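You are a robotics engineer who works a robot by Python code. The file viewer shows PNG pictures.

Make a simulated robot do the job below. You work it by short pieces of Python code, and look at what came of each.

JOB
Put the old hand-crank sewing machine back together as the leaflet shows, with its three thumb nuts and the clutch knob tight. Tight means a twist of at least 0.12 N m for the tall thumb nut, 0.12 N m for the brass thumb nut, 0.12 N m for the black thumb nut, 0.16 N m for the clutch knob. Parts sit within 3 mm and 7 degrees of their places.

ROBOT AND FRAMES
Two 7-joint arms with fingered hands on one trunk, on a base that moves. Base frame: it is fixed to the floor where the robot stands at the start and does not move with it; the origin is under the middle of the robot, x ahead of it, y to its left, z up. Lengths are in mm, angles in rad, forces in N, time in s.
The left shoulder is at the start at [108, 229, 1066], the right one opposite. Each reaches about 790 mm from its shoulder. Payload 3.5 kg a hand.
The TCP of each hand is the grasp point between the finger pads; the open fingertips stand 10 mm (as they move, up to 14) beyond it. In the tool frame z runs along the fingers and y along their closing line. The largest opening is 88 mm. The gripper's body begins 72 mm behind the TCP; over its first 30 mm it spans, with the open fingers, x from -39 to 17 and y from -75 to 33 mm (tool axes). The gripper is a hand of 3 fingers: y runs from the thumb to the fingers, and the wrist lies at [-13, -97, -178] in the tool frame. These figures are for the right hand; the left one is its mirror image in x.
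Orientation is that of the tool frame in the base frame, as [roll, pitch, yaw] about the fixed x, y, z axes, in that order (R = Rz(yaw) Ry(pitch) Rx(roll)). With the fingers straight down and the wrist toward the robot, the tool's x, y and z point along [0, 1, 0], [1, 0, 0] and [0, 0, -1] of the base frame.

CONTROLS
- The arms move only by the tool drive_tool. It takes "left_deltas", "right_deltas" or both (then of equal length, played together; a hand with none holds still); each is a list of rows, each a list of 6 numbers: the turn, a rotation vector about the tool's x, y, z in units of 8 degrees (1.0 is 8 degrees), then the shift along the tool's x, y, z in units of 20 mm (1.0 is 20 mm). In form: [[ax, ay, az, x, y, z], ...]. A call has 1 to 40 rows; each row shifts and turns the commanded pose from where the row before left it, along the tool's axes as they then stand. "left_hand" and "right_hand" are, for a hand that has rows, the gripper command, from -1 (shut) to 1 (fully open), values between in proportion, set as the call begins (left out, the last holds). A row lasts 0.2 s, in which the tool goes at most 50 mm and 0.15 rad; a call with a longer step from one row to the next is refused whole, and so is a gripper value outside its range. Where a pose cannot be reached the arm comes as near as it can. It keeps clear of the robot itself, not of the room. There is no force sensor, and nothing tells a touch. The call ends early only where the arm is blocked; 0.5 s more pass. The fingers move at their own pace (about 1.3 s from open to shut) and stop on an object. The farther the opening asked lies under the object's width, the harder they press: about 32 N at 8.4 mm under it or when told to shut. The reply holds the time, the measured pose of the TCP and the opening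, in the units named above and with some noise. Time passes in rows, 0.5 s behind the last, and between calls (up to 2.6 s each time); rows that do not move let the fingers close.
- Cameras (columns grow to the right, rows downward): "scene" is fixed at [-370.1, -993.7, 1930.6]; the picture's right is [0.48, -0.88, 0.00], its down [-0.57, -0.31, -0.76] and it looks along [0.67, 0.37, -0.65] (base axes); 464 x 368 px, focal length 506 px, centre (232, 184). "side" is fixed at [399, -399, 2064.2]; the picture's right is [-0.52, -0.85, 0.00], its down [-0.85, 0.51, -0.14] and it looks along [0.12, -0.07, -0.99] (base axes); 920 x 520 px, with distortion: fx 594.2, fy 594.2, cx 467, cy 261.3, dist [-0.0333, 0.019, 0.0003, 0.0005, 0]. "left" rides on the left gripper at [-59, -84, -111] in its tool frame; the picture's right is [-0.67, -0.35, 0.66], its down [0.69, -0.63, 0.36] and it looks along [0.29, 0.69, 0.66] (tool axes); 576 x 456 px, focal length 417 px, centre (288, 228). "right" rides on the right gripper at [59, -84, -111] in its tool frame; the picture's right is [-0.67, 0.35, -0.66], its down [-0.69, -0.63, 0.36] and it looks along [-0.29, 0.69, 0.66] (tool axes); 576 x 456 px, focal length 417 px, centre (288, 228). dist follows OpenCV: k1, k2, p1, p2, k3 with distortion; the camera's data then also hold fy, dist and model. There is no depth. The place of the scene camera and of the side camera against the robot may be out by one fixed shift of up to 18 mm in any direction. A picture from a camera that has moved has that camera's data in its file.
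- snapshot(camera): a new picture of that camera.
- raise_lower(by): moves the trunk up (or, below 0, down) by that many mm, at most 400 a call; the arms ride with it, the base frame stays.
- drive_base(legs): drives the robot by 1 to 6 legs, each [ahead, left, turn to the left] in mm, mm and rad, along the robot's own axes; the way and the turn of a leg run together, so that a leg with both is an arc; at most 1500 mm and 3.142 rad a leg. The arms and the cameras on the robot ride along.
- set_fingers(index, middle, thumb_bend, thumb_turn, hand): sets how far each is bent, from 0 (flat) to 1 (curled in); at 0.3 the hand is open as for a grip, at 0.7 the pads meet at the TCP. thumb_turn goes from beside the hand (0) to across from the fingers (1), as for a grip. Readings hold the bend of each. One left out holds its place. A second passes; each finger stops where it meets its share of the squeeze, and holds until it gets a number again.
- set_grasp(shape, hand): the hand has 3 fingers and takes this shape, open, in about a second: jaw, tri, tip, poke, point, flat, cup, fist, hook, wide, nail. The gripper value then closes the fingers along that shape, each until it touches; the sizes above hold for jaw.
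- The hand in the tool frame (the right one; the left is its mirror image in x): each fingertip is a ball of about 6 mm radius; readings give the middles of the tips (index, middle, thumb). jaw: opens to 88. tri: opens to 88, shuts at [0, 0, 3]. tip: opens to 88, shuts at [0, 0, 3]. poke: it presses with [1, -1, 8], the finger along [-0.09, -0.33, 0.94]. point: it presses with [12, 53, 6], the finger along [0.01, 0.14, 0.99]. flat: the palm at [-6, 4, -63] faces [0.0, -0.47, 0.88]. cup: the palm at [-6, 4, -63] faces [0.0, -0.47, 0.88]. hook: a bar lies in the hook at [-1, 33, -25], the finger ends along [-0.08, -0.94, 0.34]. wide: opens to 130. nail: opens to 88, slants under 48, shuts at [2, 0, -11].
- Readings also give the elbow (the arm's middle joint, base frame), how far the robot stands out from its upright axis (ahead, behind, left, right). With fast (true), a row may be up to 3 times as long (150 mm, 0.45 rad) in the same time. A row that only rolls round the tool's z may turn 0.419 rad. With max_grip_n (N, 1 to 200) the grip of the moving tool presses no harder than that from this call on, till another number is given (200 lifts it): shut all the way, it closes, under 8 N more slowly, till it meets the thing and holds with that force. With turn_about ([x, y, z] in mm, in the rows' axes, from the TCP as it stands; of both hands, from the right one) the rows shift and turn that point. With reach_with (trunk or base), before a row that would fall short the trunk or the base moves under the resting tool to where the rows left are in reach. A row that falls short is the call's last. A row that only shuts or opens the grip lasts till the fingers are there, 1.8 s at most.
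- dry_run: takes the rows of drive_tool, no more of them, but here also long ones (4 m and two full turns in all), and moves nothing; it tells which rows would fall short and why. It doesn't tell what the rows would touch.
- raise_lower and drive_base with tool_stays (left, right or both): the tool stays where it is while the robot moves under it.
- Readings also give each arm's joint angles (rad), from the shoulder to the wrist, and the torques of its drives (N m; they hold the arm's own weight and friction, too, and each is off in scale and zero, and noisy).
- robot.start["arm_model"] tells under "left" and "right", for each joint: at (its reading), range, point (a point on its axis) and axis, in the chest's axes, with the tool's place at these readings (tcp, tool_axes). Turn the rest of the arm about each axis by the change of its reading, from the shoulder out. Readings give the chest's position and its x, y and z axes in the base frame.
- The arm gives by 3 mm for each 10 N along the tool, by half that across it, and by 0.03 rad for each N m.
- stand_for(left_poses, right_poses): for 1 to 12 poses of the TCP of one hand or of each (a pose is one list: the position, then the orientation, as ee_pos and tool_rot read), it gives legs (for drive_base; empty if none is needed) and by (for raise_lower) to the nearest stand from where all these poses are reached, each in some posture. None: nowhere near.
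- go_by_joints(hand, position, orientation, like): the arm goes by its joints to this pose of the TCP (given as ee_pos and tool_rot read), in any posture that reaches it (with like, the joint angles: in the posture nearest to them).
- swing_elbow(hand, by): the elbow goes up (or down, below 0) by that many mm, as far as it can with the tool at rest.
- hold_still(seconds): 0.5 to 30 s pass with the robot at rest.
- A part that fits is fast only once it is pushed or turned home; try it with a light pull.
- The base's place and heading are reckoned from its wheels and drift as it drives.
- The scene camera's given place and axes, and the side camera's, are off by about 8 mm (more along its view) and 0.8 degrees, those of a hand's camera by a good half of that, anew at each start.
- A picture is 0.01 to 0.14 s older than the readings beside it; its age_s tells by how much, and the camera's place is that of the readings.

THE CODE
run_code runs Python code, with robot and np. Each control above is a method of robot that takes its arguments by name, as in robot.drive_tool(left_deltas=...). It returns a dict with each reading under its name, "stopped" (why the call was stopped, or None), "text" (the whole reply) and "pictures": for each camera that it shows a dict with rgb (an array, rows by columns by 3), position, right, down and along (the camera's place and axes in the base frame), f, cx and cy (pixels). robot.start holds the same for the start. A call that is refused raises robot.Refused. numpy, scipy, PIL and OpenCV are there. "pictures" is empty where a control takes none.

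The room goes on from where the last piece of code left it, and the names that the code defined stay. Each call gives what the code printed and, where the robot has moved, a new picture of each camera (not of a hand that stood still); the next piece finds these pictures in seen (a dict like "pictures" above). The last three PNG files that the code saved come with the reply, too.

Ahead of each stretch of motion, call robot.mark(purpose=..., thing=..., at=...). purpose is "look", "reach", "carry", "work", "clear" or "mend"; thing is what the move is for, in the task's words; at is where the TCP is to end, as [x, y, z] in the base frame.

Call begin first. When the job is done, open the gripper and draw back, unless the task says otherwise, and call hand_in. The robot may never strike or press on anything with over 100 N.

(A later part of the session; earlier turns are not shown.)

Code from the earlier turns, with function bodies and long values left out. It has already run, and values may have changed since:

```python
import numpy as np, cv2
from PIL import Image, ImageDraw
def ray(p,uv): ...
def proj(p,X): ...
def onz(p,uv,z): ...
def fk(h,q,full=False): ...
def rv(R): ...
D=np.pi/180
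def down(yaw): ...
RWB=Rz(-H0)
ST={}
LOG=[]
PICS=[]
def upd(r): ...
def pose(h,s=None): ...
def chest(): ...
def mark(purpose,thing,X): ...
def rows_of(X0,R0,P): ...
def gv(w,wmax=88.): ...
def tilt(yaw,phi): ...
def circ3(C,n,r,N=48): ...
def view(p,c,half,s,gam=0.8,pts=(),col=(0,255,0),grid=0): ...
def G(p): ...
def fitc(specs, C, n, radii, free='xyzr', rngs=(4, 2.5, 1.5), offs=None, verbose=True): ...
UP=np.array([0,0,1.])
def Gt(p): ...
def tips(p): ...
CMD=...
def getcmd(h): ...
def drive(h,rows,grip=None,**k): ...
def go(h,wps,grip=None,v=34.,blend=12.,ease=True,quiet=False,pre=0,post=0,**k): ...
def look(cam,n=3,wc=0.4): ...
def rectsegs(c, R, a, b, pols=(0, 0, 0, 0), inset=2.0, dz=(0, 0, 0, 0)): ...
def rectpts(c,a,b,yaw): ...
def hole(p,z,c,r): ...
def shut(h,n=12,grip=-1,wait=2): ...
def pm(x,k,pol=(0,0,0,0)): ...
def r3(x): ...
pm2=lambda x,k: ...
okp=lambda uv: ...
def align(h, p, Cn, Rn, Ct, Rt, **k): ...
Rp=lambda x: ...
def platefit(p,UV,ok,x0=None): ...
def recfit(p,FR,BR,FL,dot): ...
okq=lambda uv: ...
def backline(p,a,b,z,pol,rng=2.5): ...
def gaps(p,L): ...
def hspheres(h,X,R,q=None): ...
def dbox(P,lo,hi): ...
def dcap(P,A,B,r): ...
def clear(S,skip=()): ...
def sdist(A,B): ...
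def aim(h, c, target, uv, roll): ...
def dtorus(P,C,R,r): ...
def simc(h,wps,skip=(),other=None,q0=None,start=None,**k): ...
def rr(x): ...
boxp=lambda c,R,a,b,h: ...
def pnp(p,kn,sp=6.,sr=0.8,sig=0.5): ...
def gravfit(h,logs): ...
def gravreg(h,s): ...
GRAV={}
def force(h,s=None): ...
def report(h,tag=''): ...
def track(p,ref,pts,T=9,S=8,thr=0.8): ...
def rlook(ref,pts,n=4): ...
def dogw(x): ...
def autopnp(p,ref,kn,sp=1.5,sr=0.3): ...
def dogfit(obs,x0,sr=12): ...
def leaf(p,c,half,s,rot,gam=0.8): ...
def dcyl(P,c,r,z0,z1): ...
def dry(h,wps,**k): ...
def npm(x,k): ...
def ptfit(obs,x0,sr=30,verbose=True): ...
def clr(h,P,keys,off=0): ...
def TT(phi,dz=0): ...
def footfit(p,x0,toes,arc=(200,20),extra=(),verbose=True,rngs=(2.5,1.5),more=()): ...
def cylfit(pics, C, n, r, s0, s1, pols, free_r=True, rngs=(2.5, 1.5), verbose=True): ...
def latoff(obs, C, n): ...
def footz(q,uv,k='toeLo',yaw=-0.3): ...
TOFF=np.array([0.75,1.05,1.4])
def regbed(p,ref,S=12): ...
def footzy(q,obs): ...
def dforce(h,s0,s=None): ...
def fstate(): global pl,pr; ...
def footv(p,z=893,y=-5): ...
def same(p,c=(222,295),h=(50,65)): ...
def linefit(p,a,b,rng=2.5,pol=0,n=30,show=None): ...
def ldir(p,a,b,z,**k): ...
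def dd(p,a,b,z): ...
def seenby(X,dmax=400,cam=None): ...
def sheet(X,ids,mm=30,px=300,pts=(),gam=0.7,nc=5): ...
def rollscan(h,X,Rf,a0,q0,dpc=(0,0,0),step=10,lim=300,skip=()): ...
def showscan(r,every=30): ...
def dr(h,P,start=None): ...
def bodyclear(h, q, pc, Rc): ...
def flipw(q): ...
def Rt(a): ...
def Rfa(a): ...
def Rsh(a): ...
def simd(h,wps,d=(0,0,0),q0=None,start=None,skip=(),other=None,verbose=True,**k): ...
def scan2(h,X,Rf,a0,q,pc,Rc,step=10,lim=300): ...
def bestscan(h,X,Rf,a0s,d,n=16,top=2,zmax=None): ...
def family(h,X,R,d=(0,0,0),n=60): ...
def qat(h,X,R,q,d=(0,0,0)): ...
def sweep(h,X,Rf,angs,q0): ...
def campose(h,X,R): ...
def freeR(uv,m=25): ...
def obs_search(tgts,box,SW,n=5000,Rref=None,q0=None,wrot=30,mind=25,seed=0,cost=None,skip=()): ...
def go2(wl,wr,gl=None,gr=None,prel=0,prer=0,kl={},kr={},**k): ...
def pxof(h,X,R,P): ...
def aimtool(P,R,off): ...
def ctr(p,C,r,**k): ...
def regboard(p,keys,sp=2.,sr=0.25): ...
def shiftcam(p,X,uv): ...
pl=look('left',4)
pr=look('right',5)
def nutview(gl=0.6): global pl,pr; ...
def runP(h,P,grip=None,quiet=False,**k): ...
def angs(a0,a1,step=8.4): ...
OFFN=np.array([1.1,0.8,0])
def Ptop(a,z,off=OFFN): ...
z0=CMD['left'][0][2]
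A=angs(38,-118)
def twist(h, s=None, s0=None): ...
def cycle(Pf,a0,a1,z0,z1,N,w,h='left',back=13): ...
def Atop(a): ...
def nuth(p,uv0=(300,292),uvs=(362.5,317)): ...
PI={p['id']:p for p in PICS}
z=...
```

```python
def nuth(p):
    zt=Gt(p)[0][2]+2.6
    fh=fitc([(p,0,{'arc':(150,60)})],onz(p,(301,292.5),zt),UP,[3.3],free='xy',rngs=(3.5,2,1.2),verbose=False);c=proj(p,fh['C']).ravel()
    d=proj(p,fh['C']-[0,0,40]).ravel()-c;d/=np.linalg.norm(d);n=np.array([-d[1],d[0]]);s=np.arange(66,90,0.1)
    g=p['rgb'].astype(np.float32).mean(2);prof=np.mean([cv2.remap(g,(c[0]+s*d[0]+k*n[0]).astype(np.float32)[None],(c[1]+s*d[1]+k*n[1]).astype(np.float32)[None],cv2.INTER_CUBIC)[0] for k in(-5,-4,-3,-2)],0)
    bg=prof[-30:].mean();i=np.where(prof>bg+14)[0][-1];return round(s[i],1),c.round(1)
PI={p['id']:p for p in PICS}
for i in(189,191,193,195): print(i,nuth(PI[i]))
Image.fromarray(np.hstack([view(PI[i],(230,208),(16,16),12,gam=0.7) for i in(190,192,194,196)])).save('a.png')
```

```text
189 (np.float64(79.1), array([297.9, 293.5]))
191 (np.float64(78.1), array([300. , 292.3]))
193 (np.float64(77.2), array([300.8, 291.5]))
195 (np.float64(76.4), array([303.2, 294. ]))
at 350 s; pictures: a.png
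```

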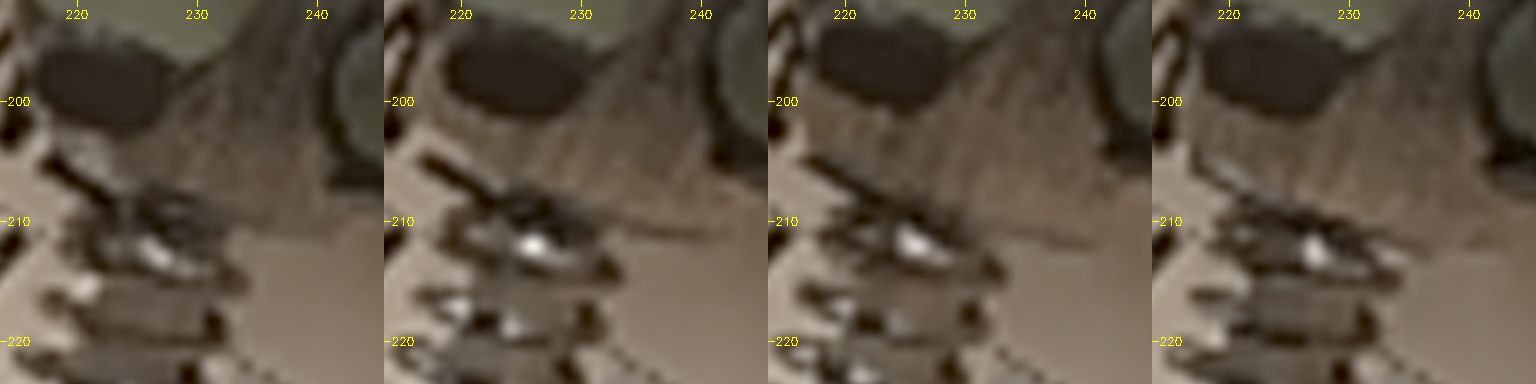

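```python
z=1094.6
for k in range(2):
    cycle(Ptop,38,-118,z,z-0.5,16,25);z-=0.5
    nutview();print(nuth(pl))
```

```text
t 360.2 open 22.3 back tw 0.122 [ 3.  -0.8  3. ] | shut w 8.5 tw 0.07 [-2.4 -3.1  1. ] | end w 7.6 tw 0.023 [-3.8  3.5  0.1] [0.9 1.2 3.5] [[-6.6, 9.3, 2.9], [8.0, 13.4, 3.3], [0.2, -9.3, 3.8]]
197 198 [[-6.6, 9.3, 2.9], [8.0, 13.4, 3.3], [0.2, -9.3, 3.8]] 7.6
(np.float64(75.0), array([298.3, 293.5]))
t 370.1 open 23.0 back tw 0.105 [ 2.6 -0.7  5.1] | shut w 8.3 tw 0.033 [-4.6  0.1  0.8] | end w 7.8 tw 0.038 [0.4 0.6 2.6] [ 2.9 -0.5  4.3] [[-7.1, 10.0, 3.1], [6.8, 10.9, 3.2], [-0.5, -10.6, 3.6]]
199 200 [[-7.1, 10.0, 3.1], [6.8, 10.9, 3.2], [-0.5, -10.6, 3.6]] 7.8
(np.float64(74.7), array([304.6, 290.6]))
at 370 s; pictures: scene, left, side, a.png
```

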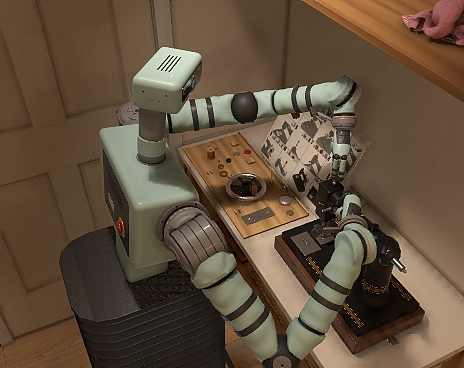

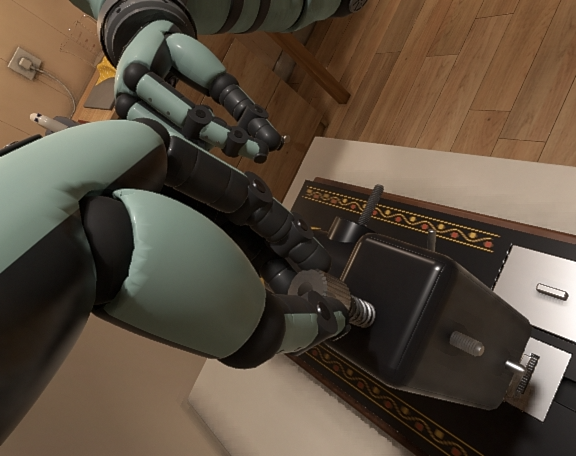

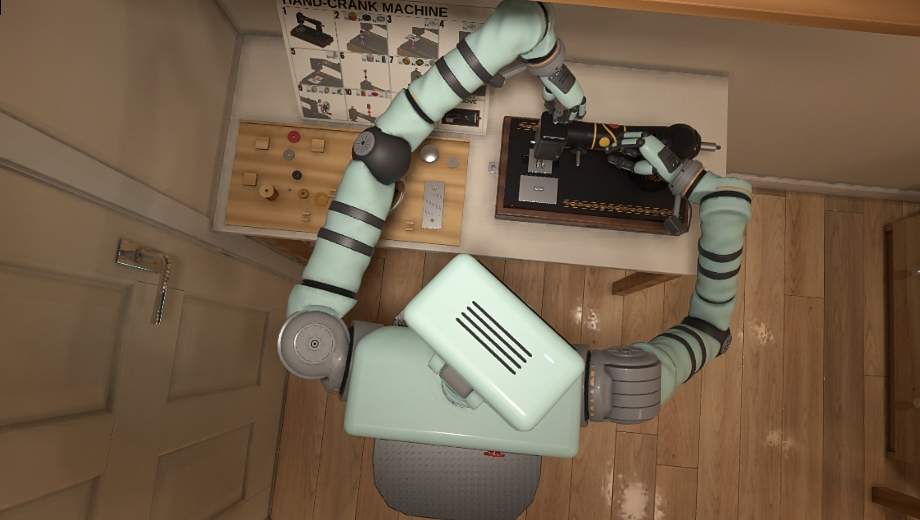

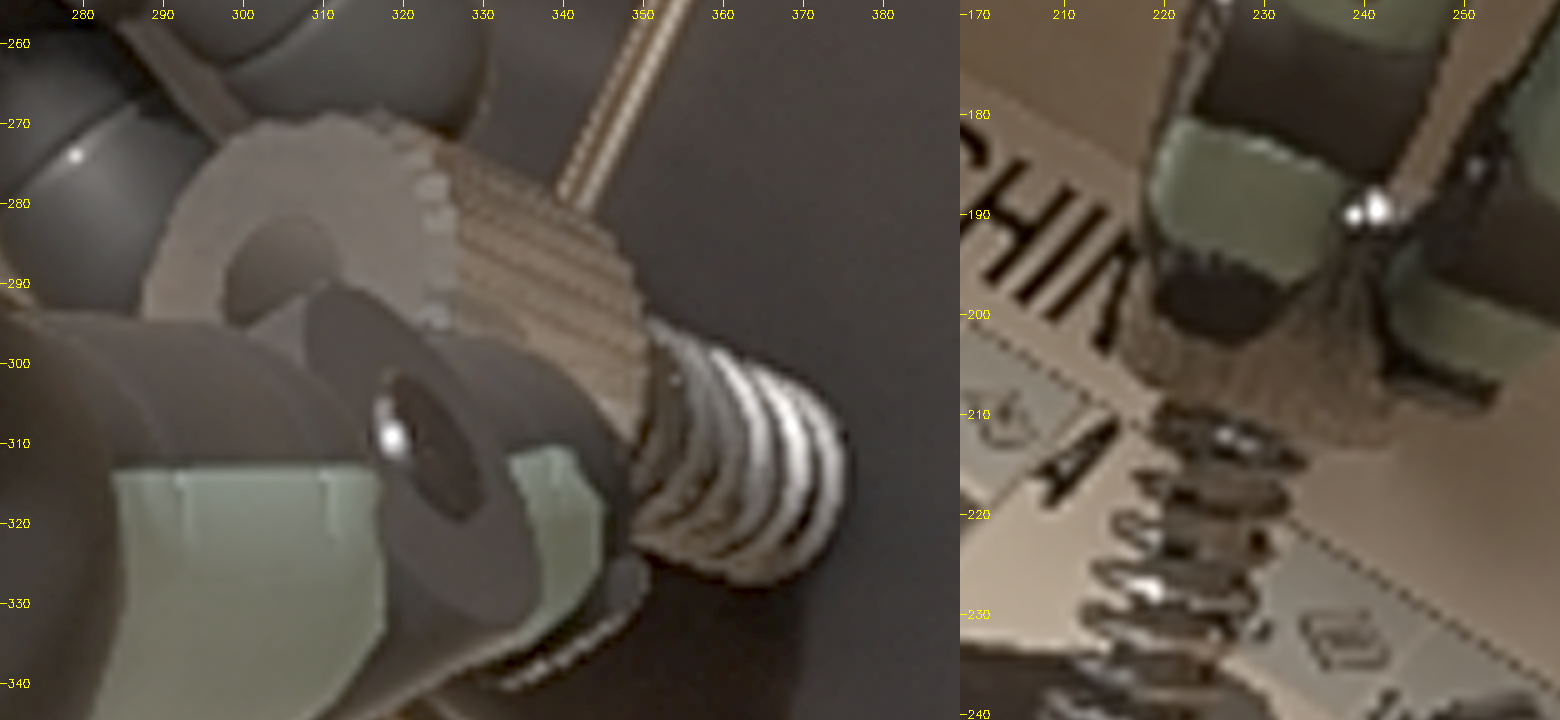

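```python
Xc_,Rc_,sd=getcmd('left');print(Xc_,CMD['left'][0],rv(Rc_@CMD['left'][1].T)/D,sd)
print(np.round(ST['left_joint angles'],2),chest()[0])
```

```text
[ 953.7  -216.97 1097.51] [ 951.59 -215.69 1093.6 ] [-0.03 -0.04 -0.05] 0.36613701762564516
[ 1.74  0.2  -0.72  0.83  2.42 -2.01 -0.34] [ 466.77  -97.98 1152.6 ]
at 370 s; pictures: scene, side
```

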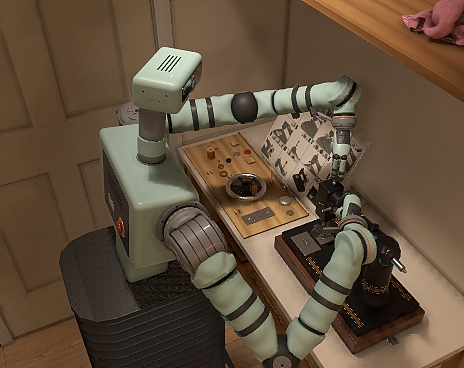

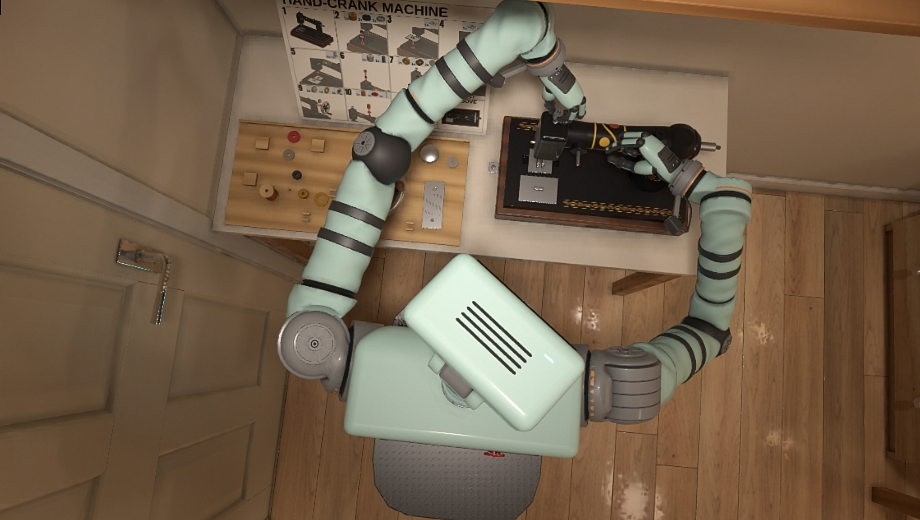

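```python
z=1089.8
cycle(Ptop,38,-118,z,z-0.3,24,25)
nutview();print(nuth(pl))
```

```text
t 380.1 open 22.0 back tw -0.007 [ 2.4 -2.   4. ] | shut w 5.8 tw 0.043 [-4.3 -2.8  0.8] | end w 0.7 tw -0.134 [ -0.8 -14.    1. ] [ 1.6 -6.5  4.3] [[-9.3, 6.0, 3.2], [8.5, 3.6, 1.7], [-15.6, 9.5, -5.1]]
201 202 [[-9.3, 6.0, 3.2], [8.5, 3.6, 1.7], [-15.6, 9.5, -5.1]] 0.7
(np.float64(77.8), array([304.8, 294.5]))
at 380 s; pictures: scene, left, side, a.png
```

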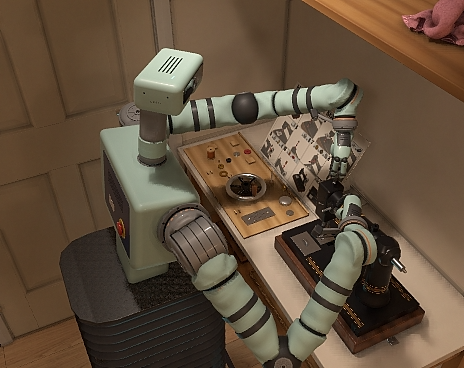

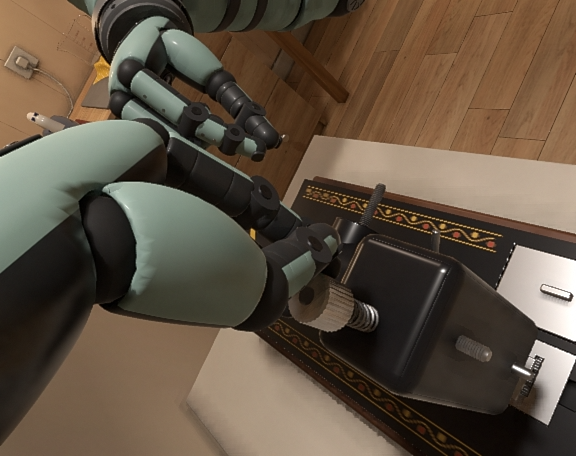

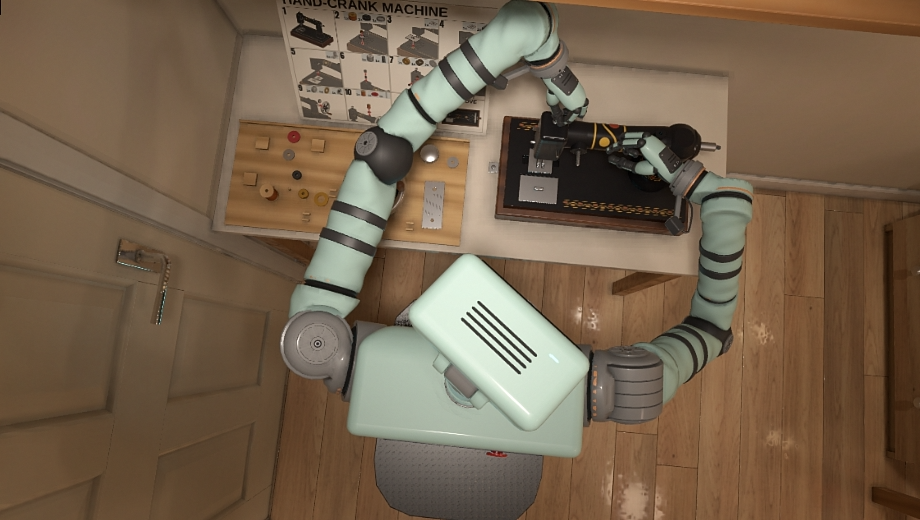

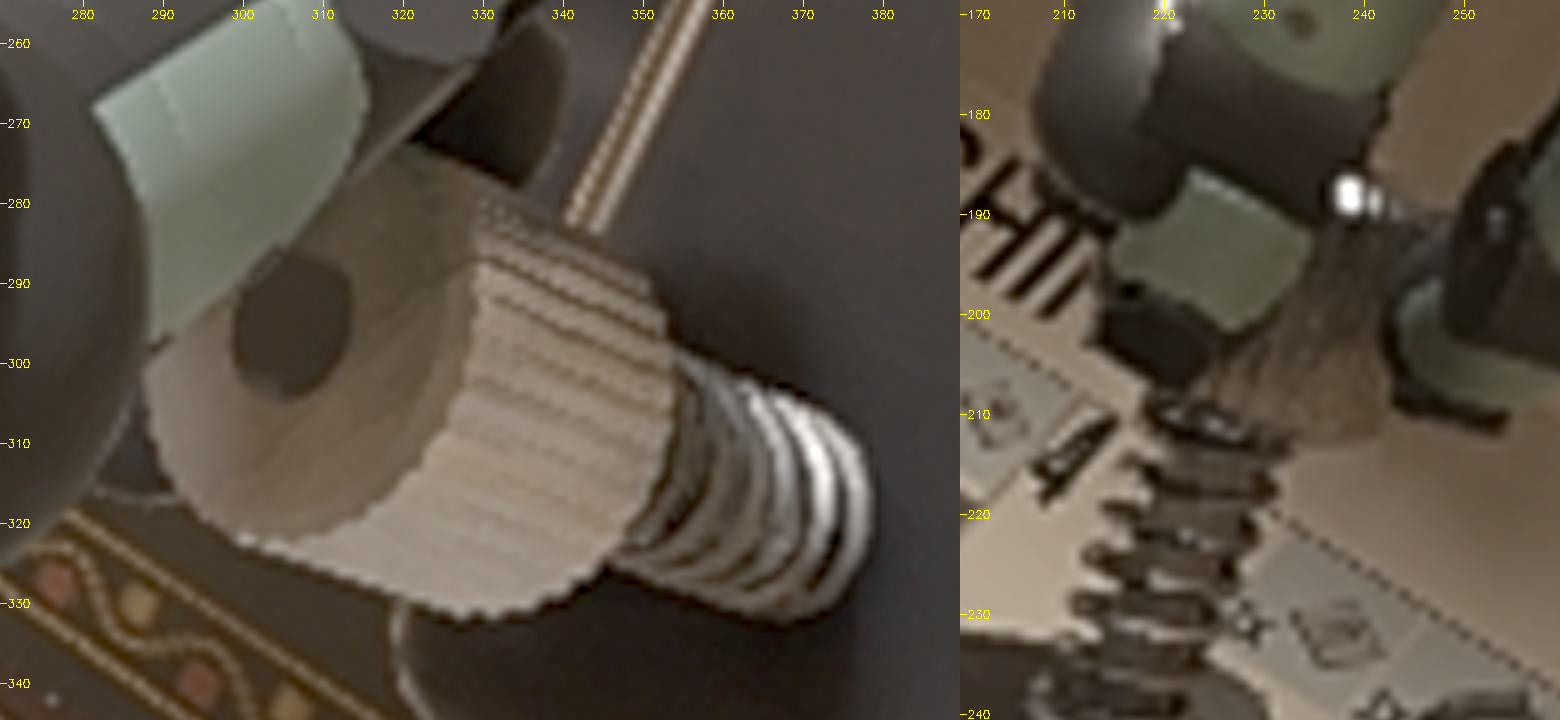

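```python
print(ST['left_bend'])
r=robot.snapshot(camera='left');print([k for k in r]); 
TT=[]
for i in range(6):
    r=robot.snapshot(camera='left')
    if 'left_joint torques' in r: TT.append(r['left_joint torques']);print(r['left_joint torques'],r['left_fingertips'],r['clock'],twist('left',r))
print(GRAV)
```

```text
[0.68, 0.71, 0.82, 0.94]
['stopped', 'text', 'taken', 'pictures']
{'left': array([-0.  ,  0.21, -0.12,  0.4 ,  0.09,  0.18, -0.2 ,  0.26,  0.36,  0.06,  0.73,  0.27,  0.77,  0.07,  0.13,  0.31,  0.89, -0.03, -0.05, -0.04,  0.95,
       -0.  ,  0.06, -0.02,  0.95,  0.02, -0.06,  0.01, -0.85,  0.95,  0.39,  0.6 , -0.07,  0.09, -0.01])}
at 380 s; pictures: none, as the robot has not moved
```

```python
print(np.round(tilt(0,-38),2))
XN=np.array([952.2,-216.9,1086.6-3.9])   # nut middle in my command frame (drift allowed for)
def Plean(a,ph=-38,C=None,off=(1.1,1.9,4.4)):
    R=tilt(a,ph);return ((XN if C is None else C)-R@np.array(off),R)
X0,R0=CMD['left']
wl=[(Ptop(-100,1091)[0],down(-100)),Plean(-60,-10),Plean(-15,-28),Plean(25,-38)]
P,Q=simd('left',wl+[Plean(0),Plean(-25)],other=hspheres('right',*CMD['right'],np.array(ST['right_joint angles'])));print(np.round(Q[::3],2))
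print(X0,[w[0].round(1) for w in wl])
```

```text
[[ 0.    1.    0.  ]
 [ 0.79  0.   -0.62]
 [-0.62  0.   -0.79]]
left rows 36 err 0.1 dq 0.2 m 0.07 min|q6| 1.1 q [ 1.55  0.64 -1.    1.68  1.62 -1.1   1.49] elb [ 825.  200. 1154.] 
    clear [(15.7, 'head', 1, 14)] other 60
[[ 1.7   0.22 -0.74  0.9   2.4  -1.96 -0.32]
 [ 1.66  0.31 -0.78  1.12  2.23 -1.75 -0.08]
 [ 1.63  0.38 -0.83  1.26  2.09 -1.6   0.23]
 [ 1.64  0.45 -0.9   1.37  1.97 -1.49  0.57]
 [ 1.63  0.51 -0.95  1.49  1.83 -1.4   0.93]
 [ 1.63  0.56 -1.    1.61  1.67 -1.34  1.33]
 [ 1.64  0.6  -1.05  1.71  1.53 -1.36  1.78]
 [ 1.69  0.59 -1.12  1.81  1.39 -1.49  2.28]
 [ 1.75  0.55 -1.19  1.85  1.37 -1.72  2.77]
 [ 1.73  0.56 -1.18  1.87  1.33 -1.68  2.75]
 [ 1.62  0.63 -1.09  1.85  1.32 -1.36  2.25]
 [ 1.56  0.65 -1.02  1.73  1.51 -1.13  1.69]]
[ 951.59 -215.69 1089.5 ] [array([ 951.2, -216. , 1091. ]), array([ 951. , -215.4, 1087.2]), array([ 950.6, -215.4, 1087.1]), array([ 949.7, -216. , 1086.8])]
at 380 s; pictures: none, as the robot has not moved
```

```python
XN=np.array([952.2,-216.9,1084.5])
mark('work','tall thumb nut',Plean(15)[0])
drive('left',[[0]*6],gv(32));print(ST['left_fingertips'],ST['left_width'])
wl=[(Ptop(-100,1089.5)[0],down(-100)),Plean(-60,-10),Plean(-20,-28),Plean(15,-38)]
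go('left',wl,v=45)
nutview();print(twist('left'))
def nutfit(p,h=16,r=9,guess=None,arc=None):
    X,R=Gt(p);C=guess if guess is not None else X+R@np.array([1.1,1.9,4.4])+[0,0,h/2]
    f=fitc([(p,0,{} if arc is None else {'arc':arc})],C,UP,[3.3],free='xy',rngs=(5,3,1.5));return f
X,R=Gt(pl);Cg=X+R@np.array([1.1,1.9,4.4])
Image.fromarray(np.hstack([view(pl,(320,290),(60,60),6,gam=0.6,pts=[circ3(Cg+[0,0,8],UP,3.3,16),circ3(Cg+[0,0,8],UP,8.2,24),circ3(Cg-[0,0,8],UP,9,24),[t+R@TOFF for t in tips(pl)]]),view(pr,(232,198),(36,36),10,gam=0.8)])).save('a.png')
```

```text
[[-6.8, 21.9, 3.1], [6.4, 22.6, 3.0], [1.3, -23.0, 2.3]] 33.0
left t 386.2 cmd [ 949.9 -215.6 1088.6] rd [ 2.6 -2.1  4.5] G [ 2.4 -2.4  3.2] rot [ 0.2 -0.3 -0.2] w 33.1 F [-0.4  0.6  0.4] t567 [ 0.02 -0.01 -0.02]
     elb [ 831.  162. 1194.] q [ 1.73  0.55 -1.15  1.86  1.34 -1.69  2.73]
203 204 [[-6.8, 21.9, 3.1], [6.4, 22.6, 3.0], [1.3, -23.0, 2.3]] 33.1
0.016
at 386 s; pictures: scene, left, side, a.png
```

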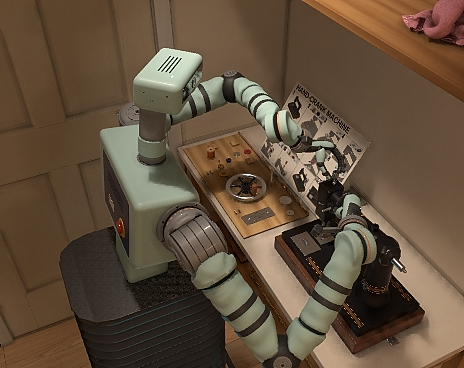

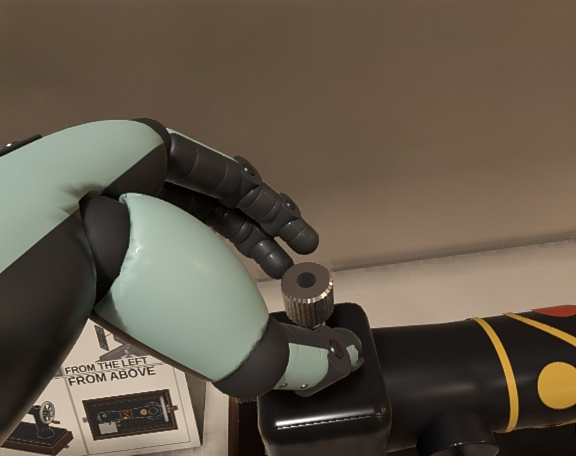

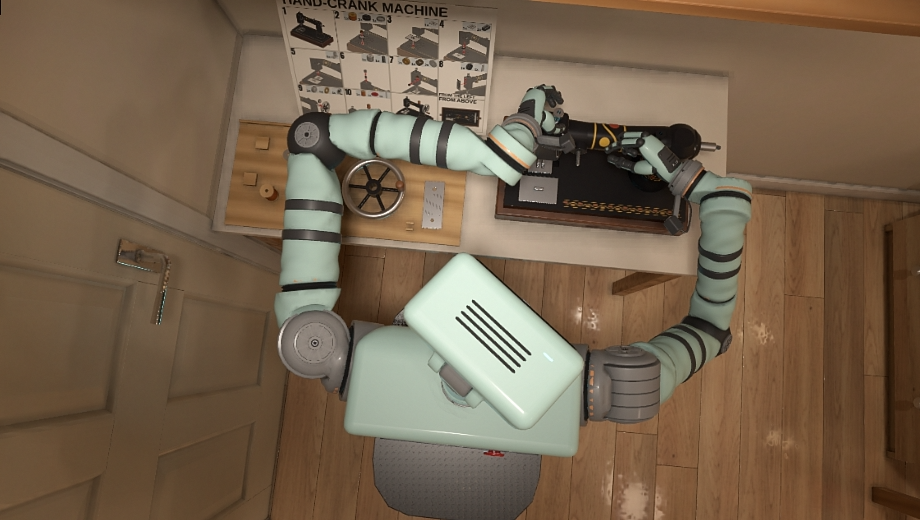

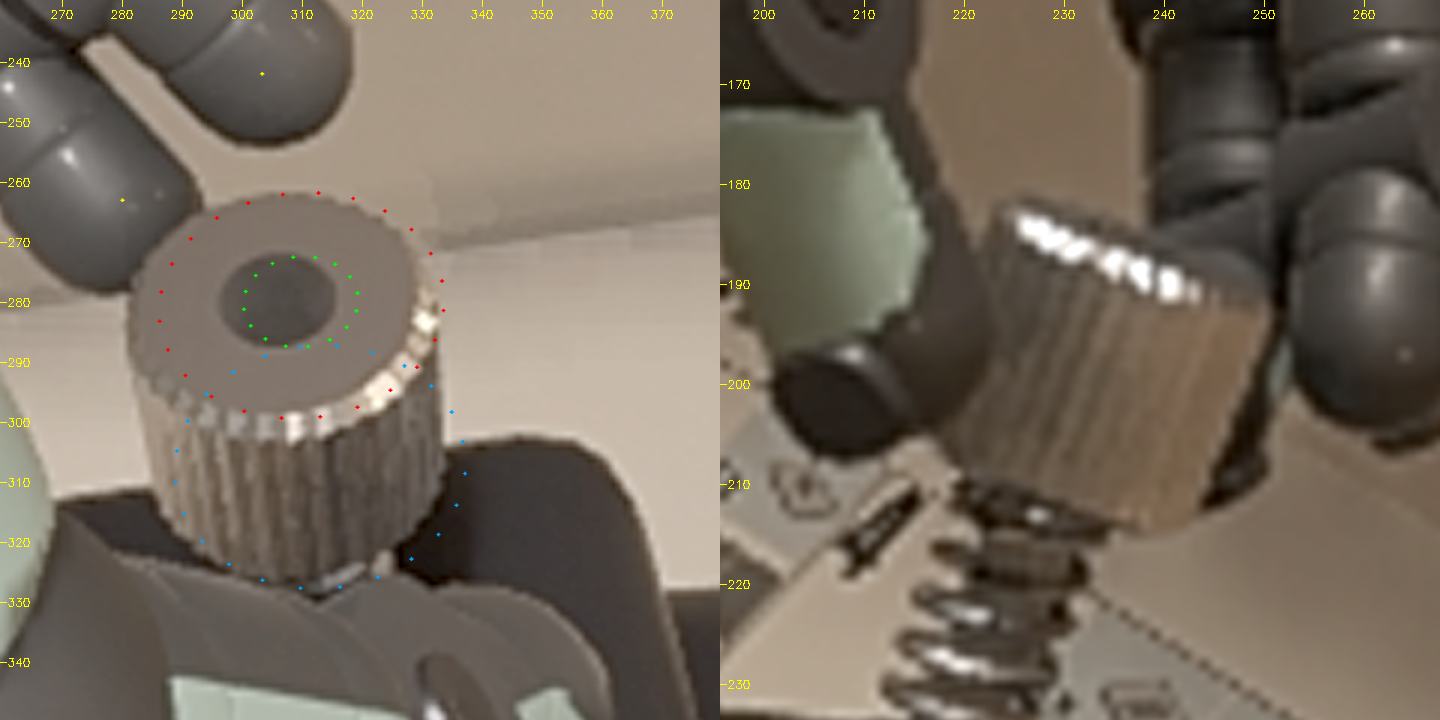

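```python
def twistn(h,n,s=None,s0=None):
    # moment about world direction n at the TCP region, from the wrist torques, assuming no other moment about the wrist->TCP line
    s=s or ST;r=np.array(s[h+'_joint torques'])-(gravreg(h,s)@GRAV[h] if s0 is None else np.array(s0[h+'_joint torques']));X,R,P,A=fk(h,np.array(s[h+'_joint angles']),True)
    Rc=RWB@np.array(s['chest axes']).T;d=X+R@np.array([0,0,3.])-P[5];d/=np.linalg.norm(d);c=np.linalg.solve(A[4:].T,d)
    return round(float(c@r[4:]/(d@(Rc.T@np.array(n,float)))),3)
L203=pl
XN=XN-1.35*np.array([pl['right'][0],pl['right'][1],0])
go('left',[Plean(15)],v=3,quiet=True)
drive('left',[[0]*6],-1,max_grip_n=26);print(ST['left_fingertips'],ST['left_width'],twistn('left',-UP),force('left')[0])
ims=[]
def kn_view():
    p=look('right',3);ims.append(view(p,(234,200),(22,22),9,gam=0.8));return p
kn_view()
for a in(7,-1):
    runP('left',[Plean(a+4),Plean(a)],quiet=True);print(a,ST['left_fingertips'],ST['left_width'],twistn('left',-UP),force('left')[0]);kn_view()
Image.fromarray(np.hstack(ims)).save('b.png');nutview()
```

```text
[[-8.2, 9.3, 2.4], [5.8, 11.8, 3.1], [0.2, -11.3, 1.7]] 10.1 -0.002 [ 0.9 -0.  -1.5]
7 [[-7.5, 11.0, 3.6], [7.1, 11.6, 3.4], [1.5, -11.2, 1.5]] 9.8 -0.122 [ 2.1 -1.3  0.2]
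-1 [[-0.8, 11.4, 3.1], [11.3, 10.1, 2.1], [-2.2, -11.7, 1.8]] 11.1 -0.261 [ 4.4 -3.2  0.2]
208 209 [[-0.8, 11.4, 3.1], [11.3, 10.1, 2.1], [-2.2, -11.7, 1.8]] 11.1
at 390 s; pictures: scene, left, side, b.png, a.png
```

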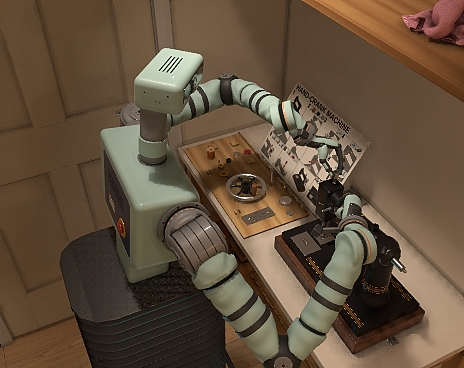

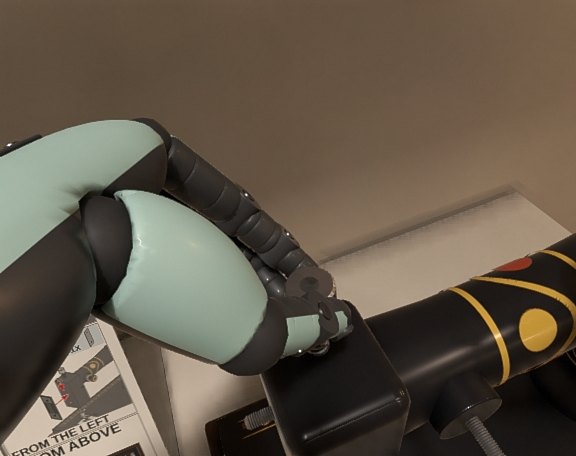

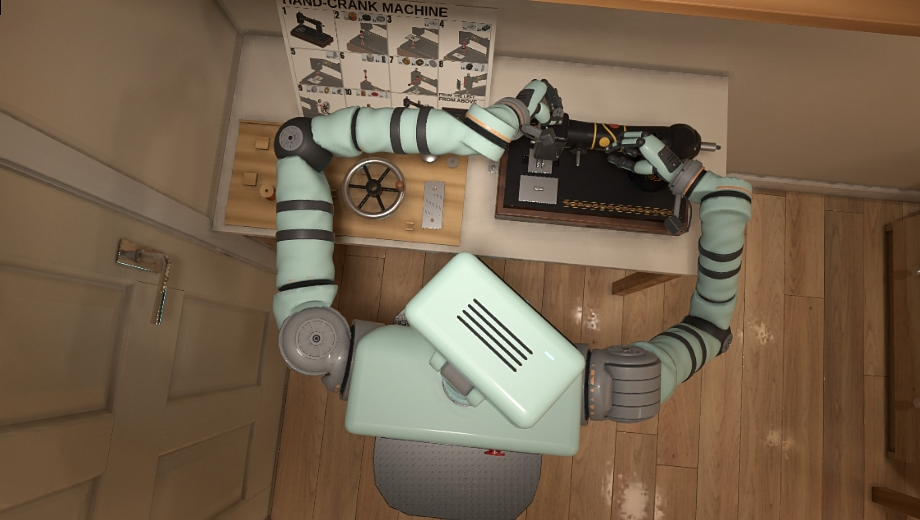

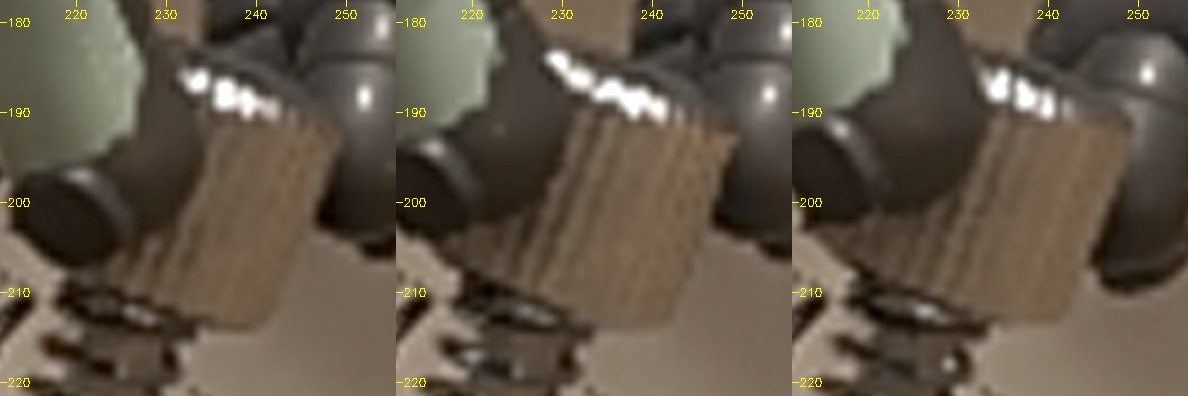

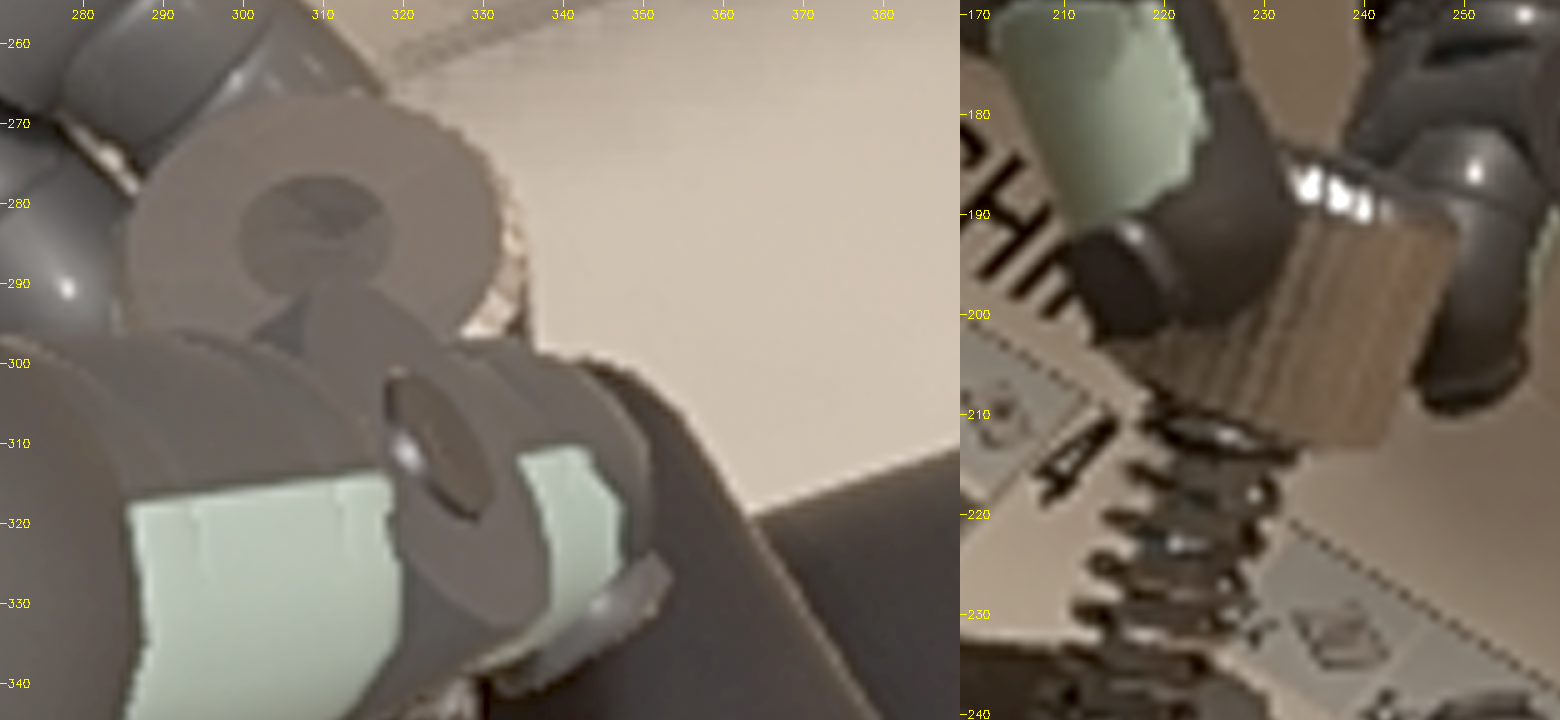

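```python
def Pside(a,ph=-80,off=(0.6,0.7,3.9)): return Plean(a,ph,None,off)
wl=[Pside(5,-60),Pside(10,-80),Pside(-10),Pside(-30)]
P,Q=simd('left',wl,other=hspheres('right',*CMD['right'],np.array(ST['right_joint angles'])));print(np.round(Q[::2],2))
print(clr('left',[Pside(10)],['head','fpin']))
```

```text
left rows 17 err 0.2 dq 0.25 m 0.31 min|q6| 0.06 q [ 1.74  0.76 -1.67  1.57  0.65  0.42  2.26] elb [ 819.  222. 1200.] 
    clear [(13.5, 'head', 5, 16)] other 81
[[ 1.6   0.61 -1.06  1.85  1.29 -1.39  2.28]
 [ 1.5   0.63 -1.02  1.92  1.12 -1.31  2.39]
 [ 1.36  0.62 -0.98  1.98  0.9  -1.23  2.52]
 [ 1.22  0.58 -0.93  2.02  0.64 -1.15  2.63]
 [ 1.09  0.53 -0.89  2.03  0.41 -1.04  2.69]
 [ 1.17  0.65 -0.96  1.95  0.52 -0.69  2.53]
 [ 1.33  0.75 -1.14  1.83  0.67 -0.29  2.34]
 [ 1.63  0.8  -1.52  1.67  0.74  0.2   2.22]
 [ 1.74  0.76 -1.67  1.57  0.65  0.42  2.26]]
{'head': 14.8, 'fpin': 34.5}
at 390 s; pictures: none, as the robot has not moved
```

```python
upd(robot.set_grasp(shape='tip',hand='left'))
mark('work','tall thumb nut',Pside(15)[0])
go('left',[Pside(8,-60),Pside(15,-80)],grip=gv(30),v=34,max_grip_n=26)
pl=look('left',4);pr=look('right',4);print(ST['left_fingertips'])
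X,R=Gt(pl);Cg=X+R@np.array([0.6,0.7,3.9])
Image.fromarray(np.hstack([view(pl,(315,290),(60,60),6,gam=0.6,pts=[circ3(Cg+[0,0,8],UP,3.3,16),circ3(Cg+[0,0,8],UP,8.2,24),circ3(Cg-[0,0,8],UP,9,24),[t+R@TOFF for t in tips(pl)]]),view(pr,(232,198),(45,45),8,gam=0.8)])).save('a.png')
```

```text
left t 393.5 cmd [ 950.7 -212.1 1085.8] rd [ 2.9 -0.7  3.4] G [ 1.2 -2.6  3.7] rot [ 0.3 -0.  -0.2] w 28.3 F [-3.2  3.4  0.2] t567 [-0.04 -0.    0.03]
     elb [766. 187. 979.] q [ 0.99  0.39 -0.8   2.05  0.38 -1.23  2.64]
[[-0.2, 21.0, 4.3], [6.7, -3.5, -40.1], [0.3, -22.6, 2.8]]
at 394 s; pictures: scene, left, side, a.png
```

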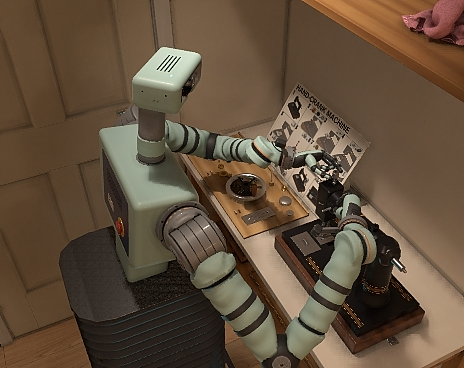

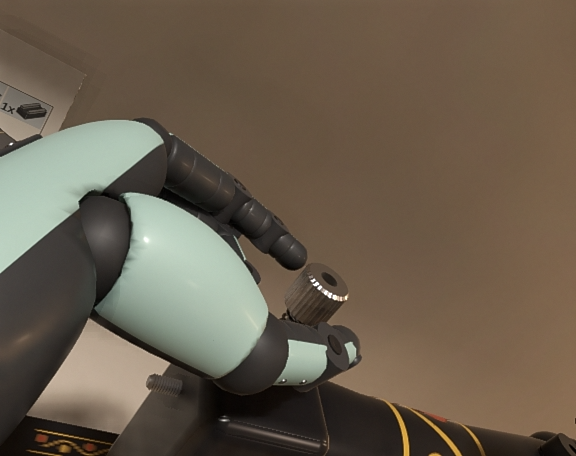

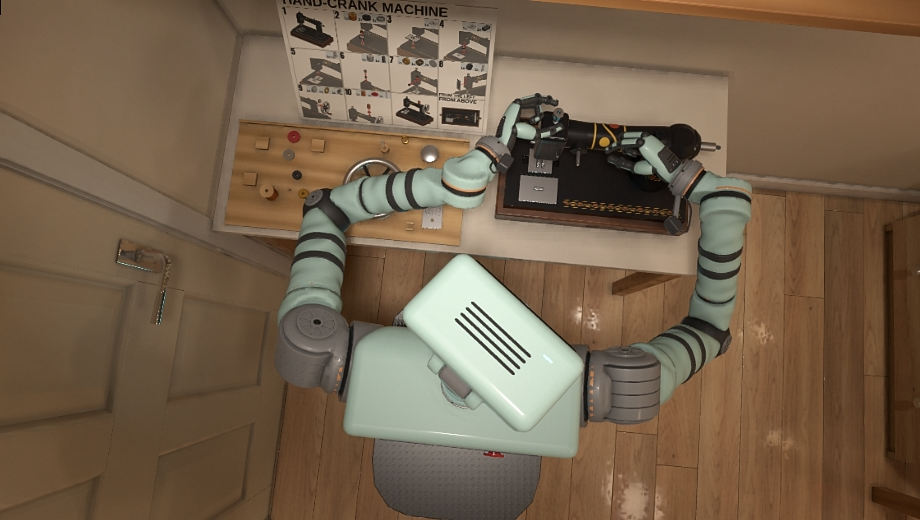

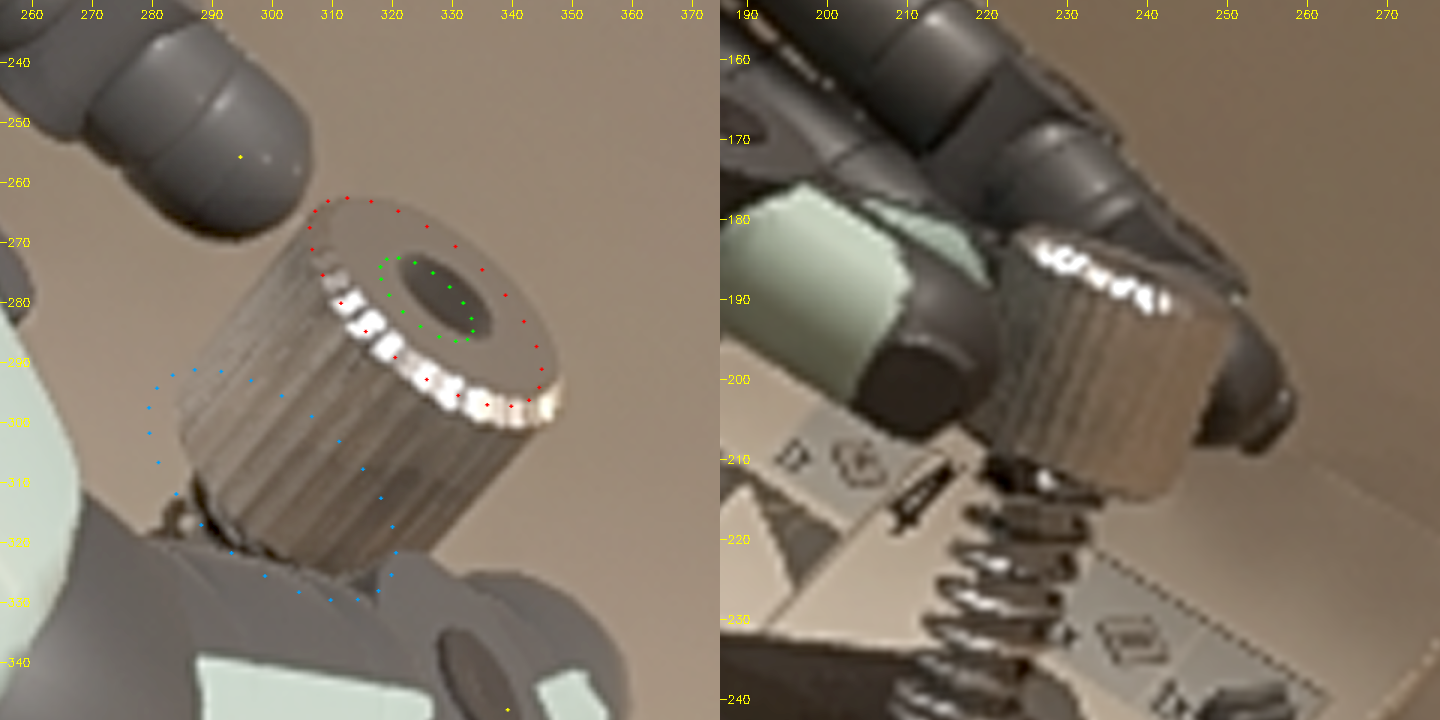

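```python
XN=XN+1.0*np.array(pl['right'])+0.7*R[:,2]
go('left',[Pside(15)],v=3,quiet=True)
drive('left',[[0]*6],-1,max_grip_n=30);print(ST['left_fingertips'],ST['left_width'],force('left')[0])
KP=[]
def kshot():
    KP.append((look('left',3),look('right',4),CMD['left']))
kshot()
for a in(10,5):
    runP('left',[Pside(a)],quiet=True);print(a,ST['left_fingertips'],ST['left_width'],force('left')[0],ST['clock']);kshot()
def kshow(K):
    Image.fromarray(np.vstack([np.hstack([view(k[0],(320,288),(40,35),5,gam=0.7) for k in K]),np.hstack([view(k[1],(234,198),(25,22),8,gam=0.8) for k in K])])).save('a.png')
kshow(KP)
```

```text
[[-1.5, 10.7, 3.8], [6.5, -1.9, -49.3], [0.4, -11.1, 1.3]] 8.0 [-4.7  0.  -2.1]
10 [[-1.0, 11.3, 3.3], [6.7, -2.8, -49.1], [-0.6, -11.7, 2.3]] 7.8 [-3.6 -0.4 -1.1] 397.0
5 [[-1.0, 11.3, 3.3], [6.7, -2.8, -49.1], [-0.6, -11.7, 2.3]] 7.8 [-4.6  1.2 -1.8] 397.5
at 397 s; pictures: scene, left, side, a.png
```

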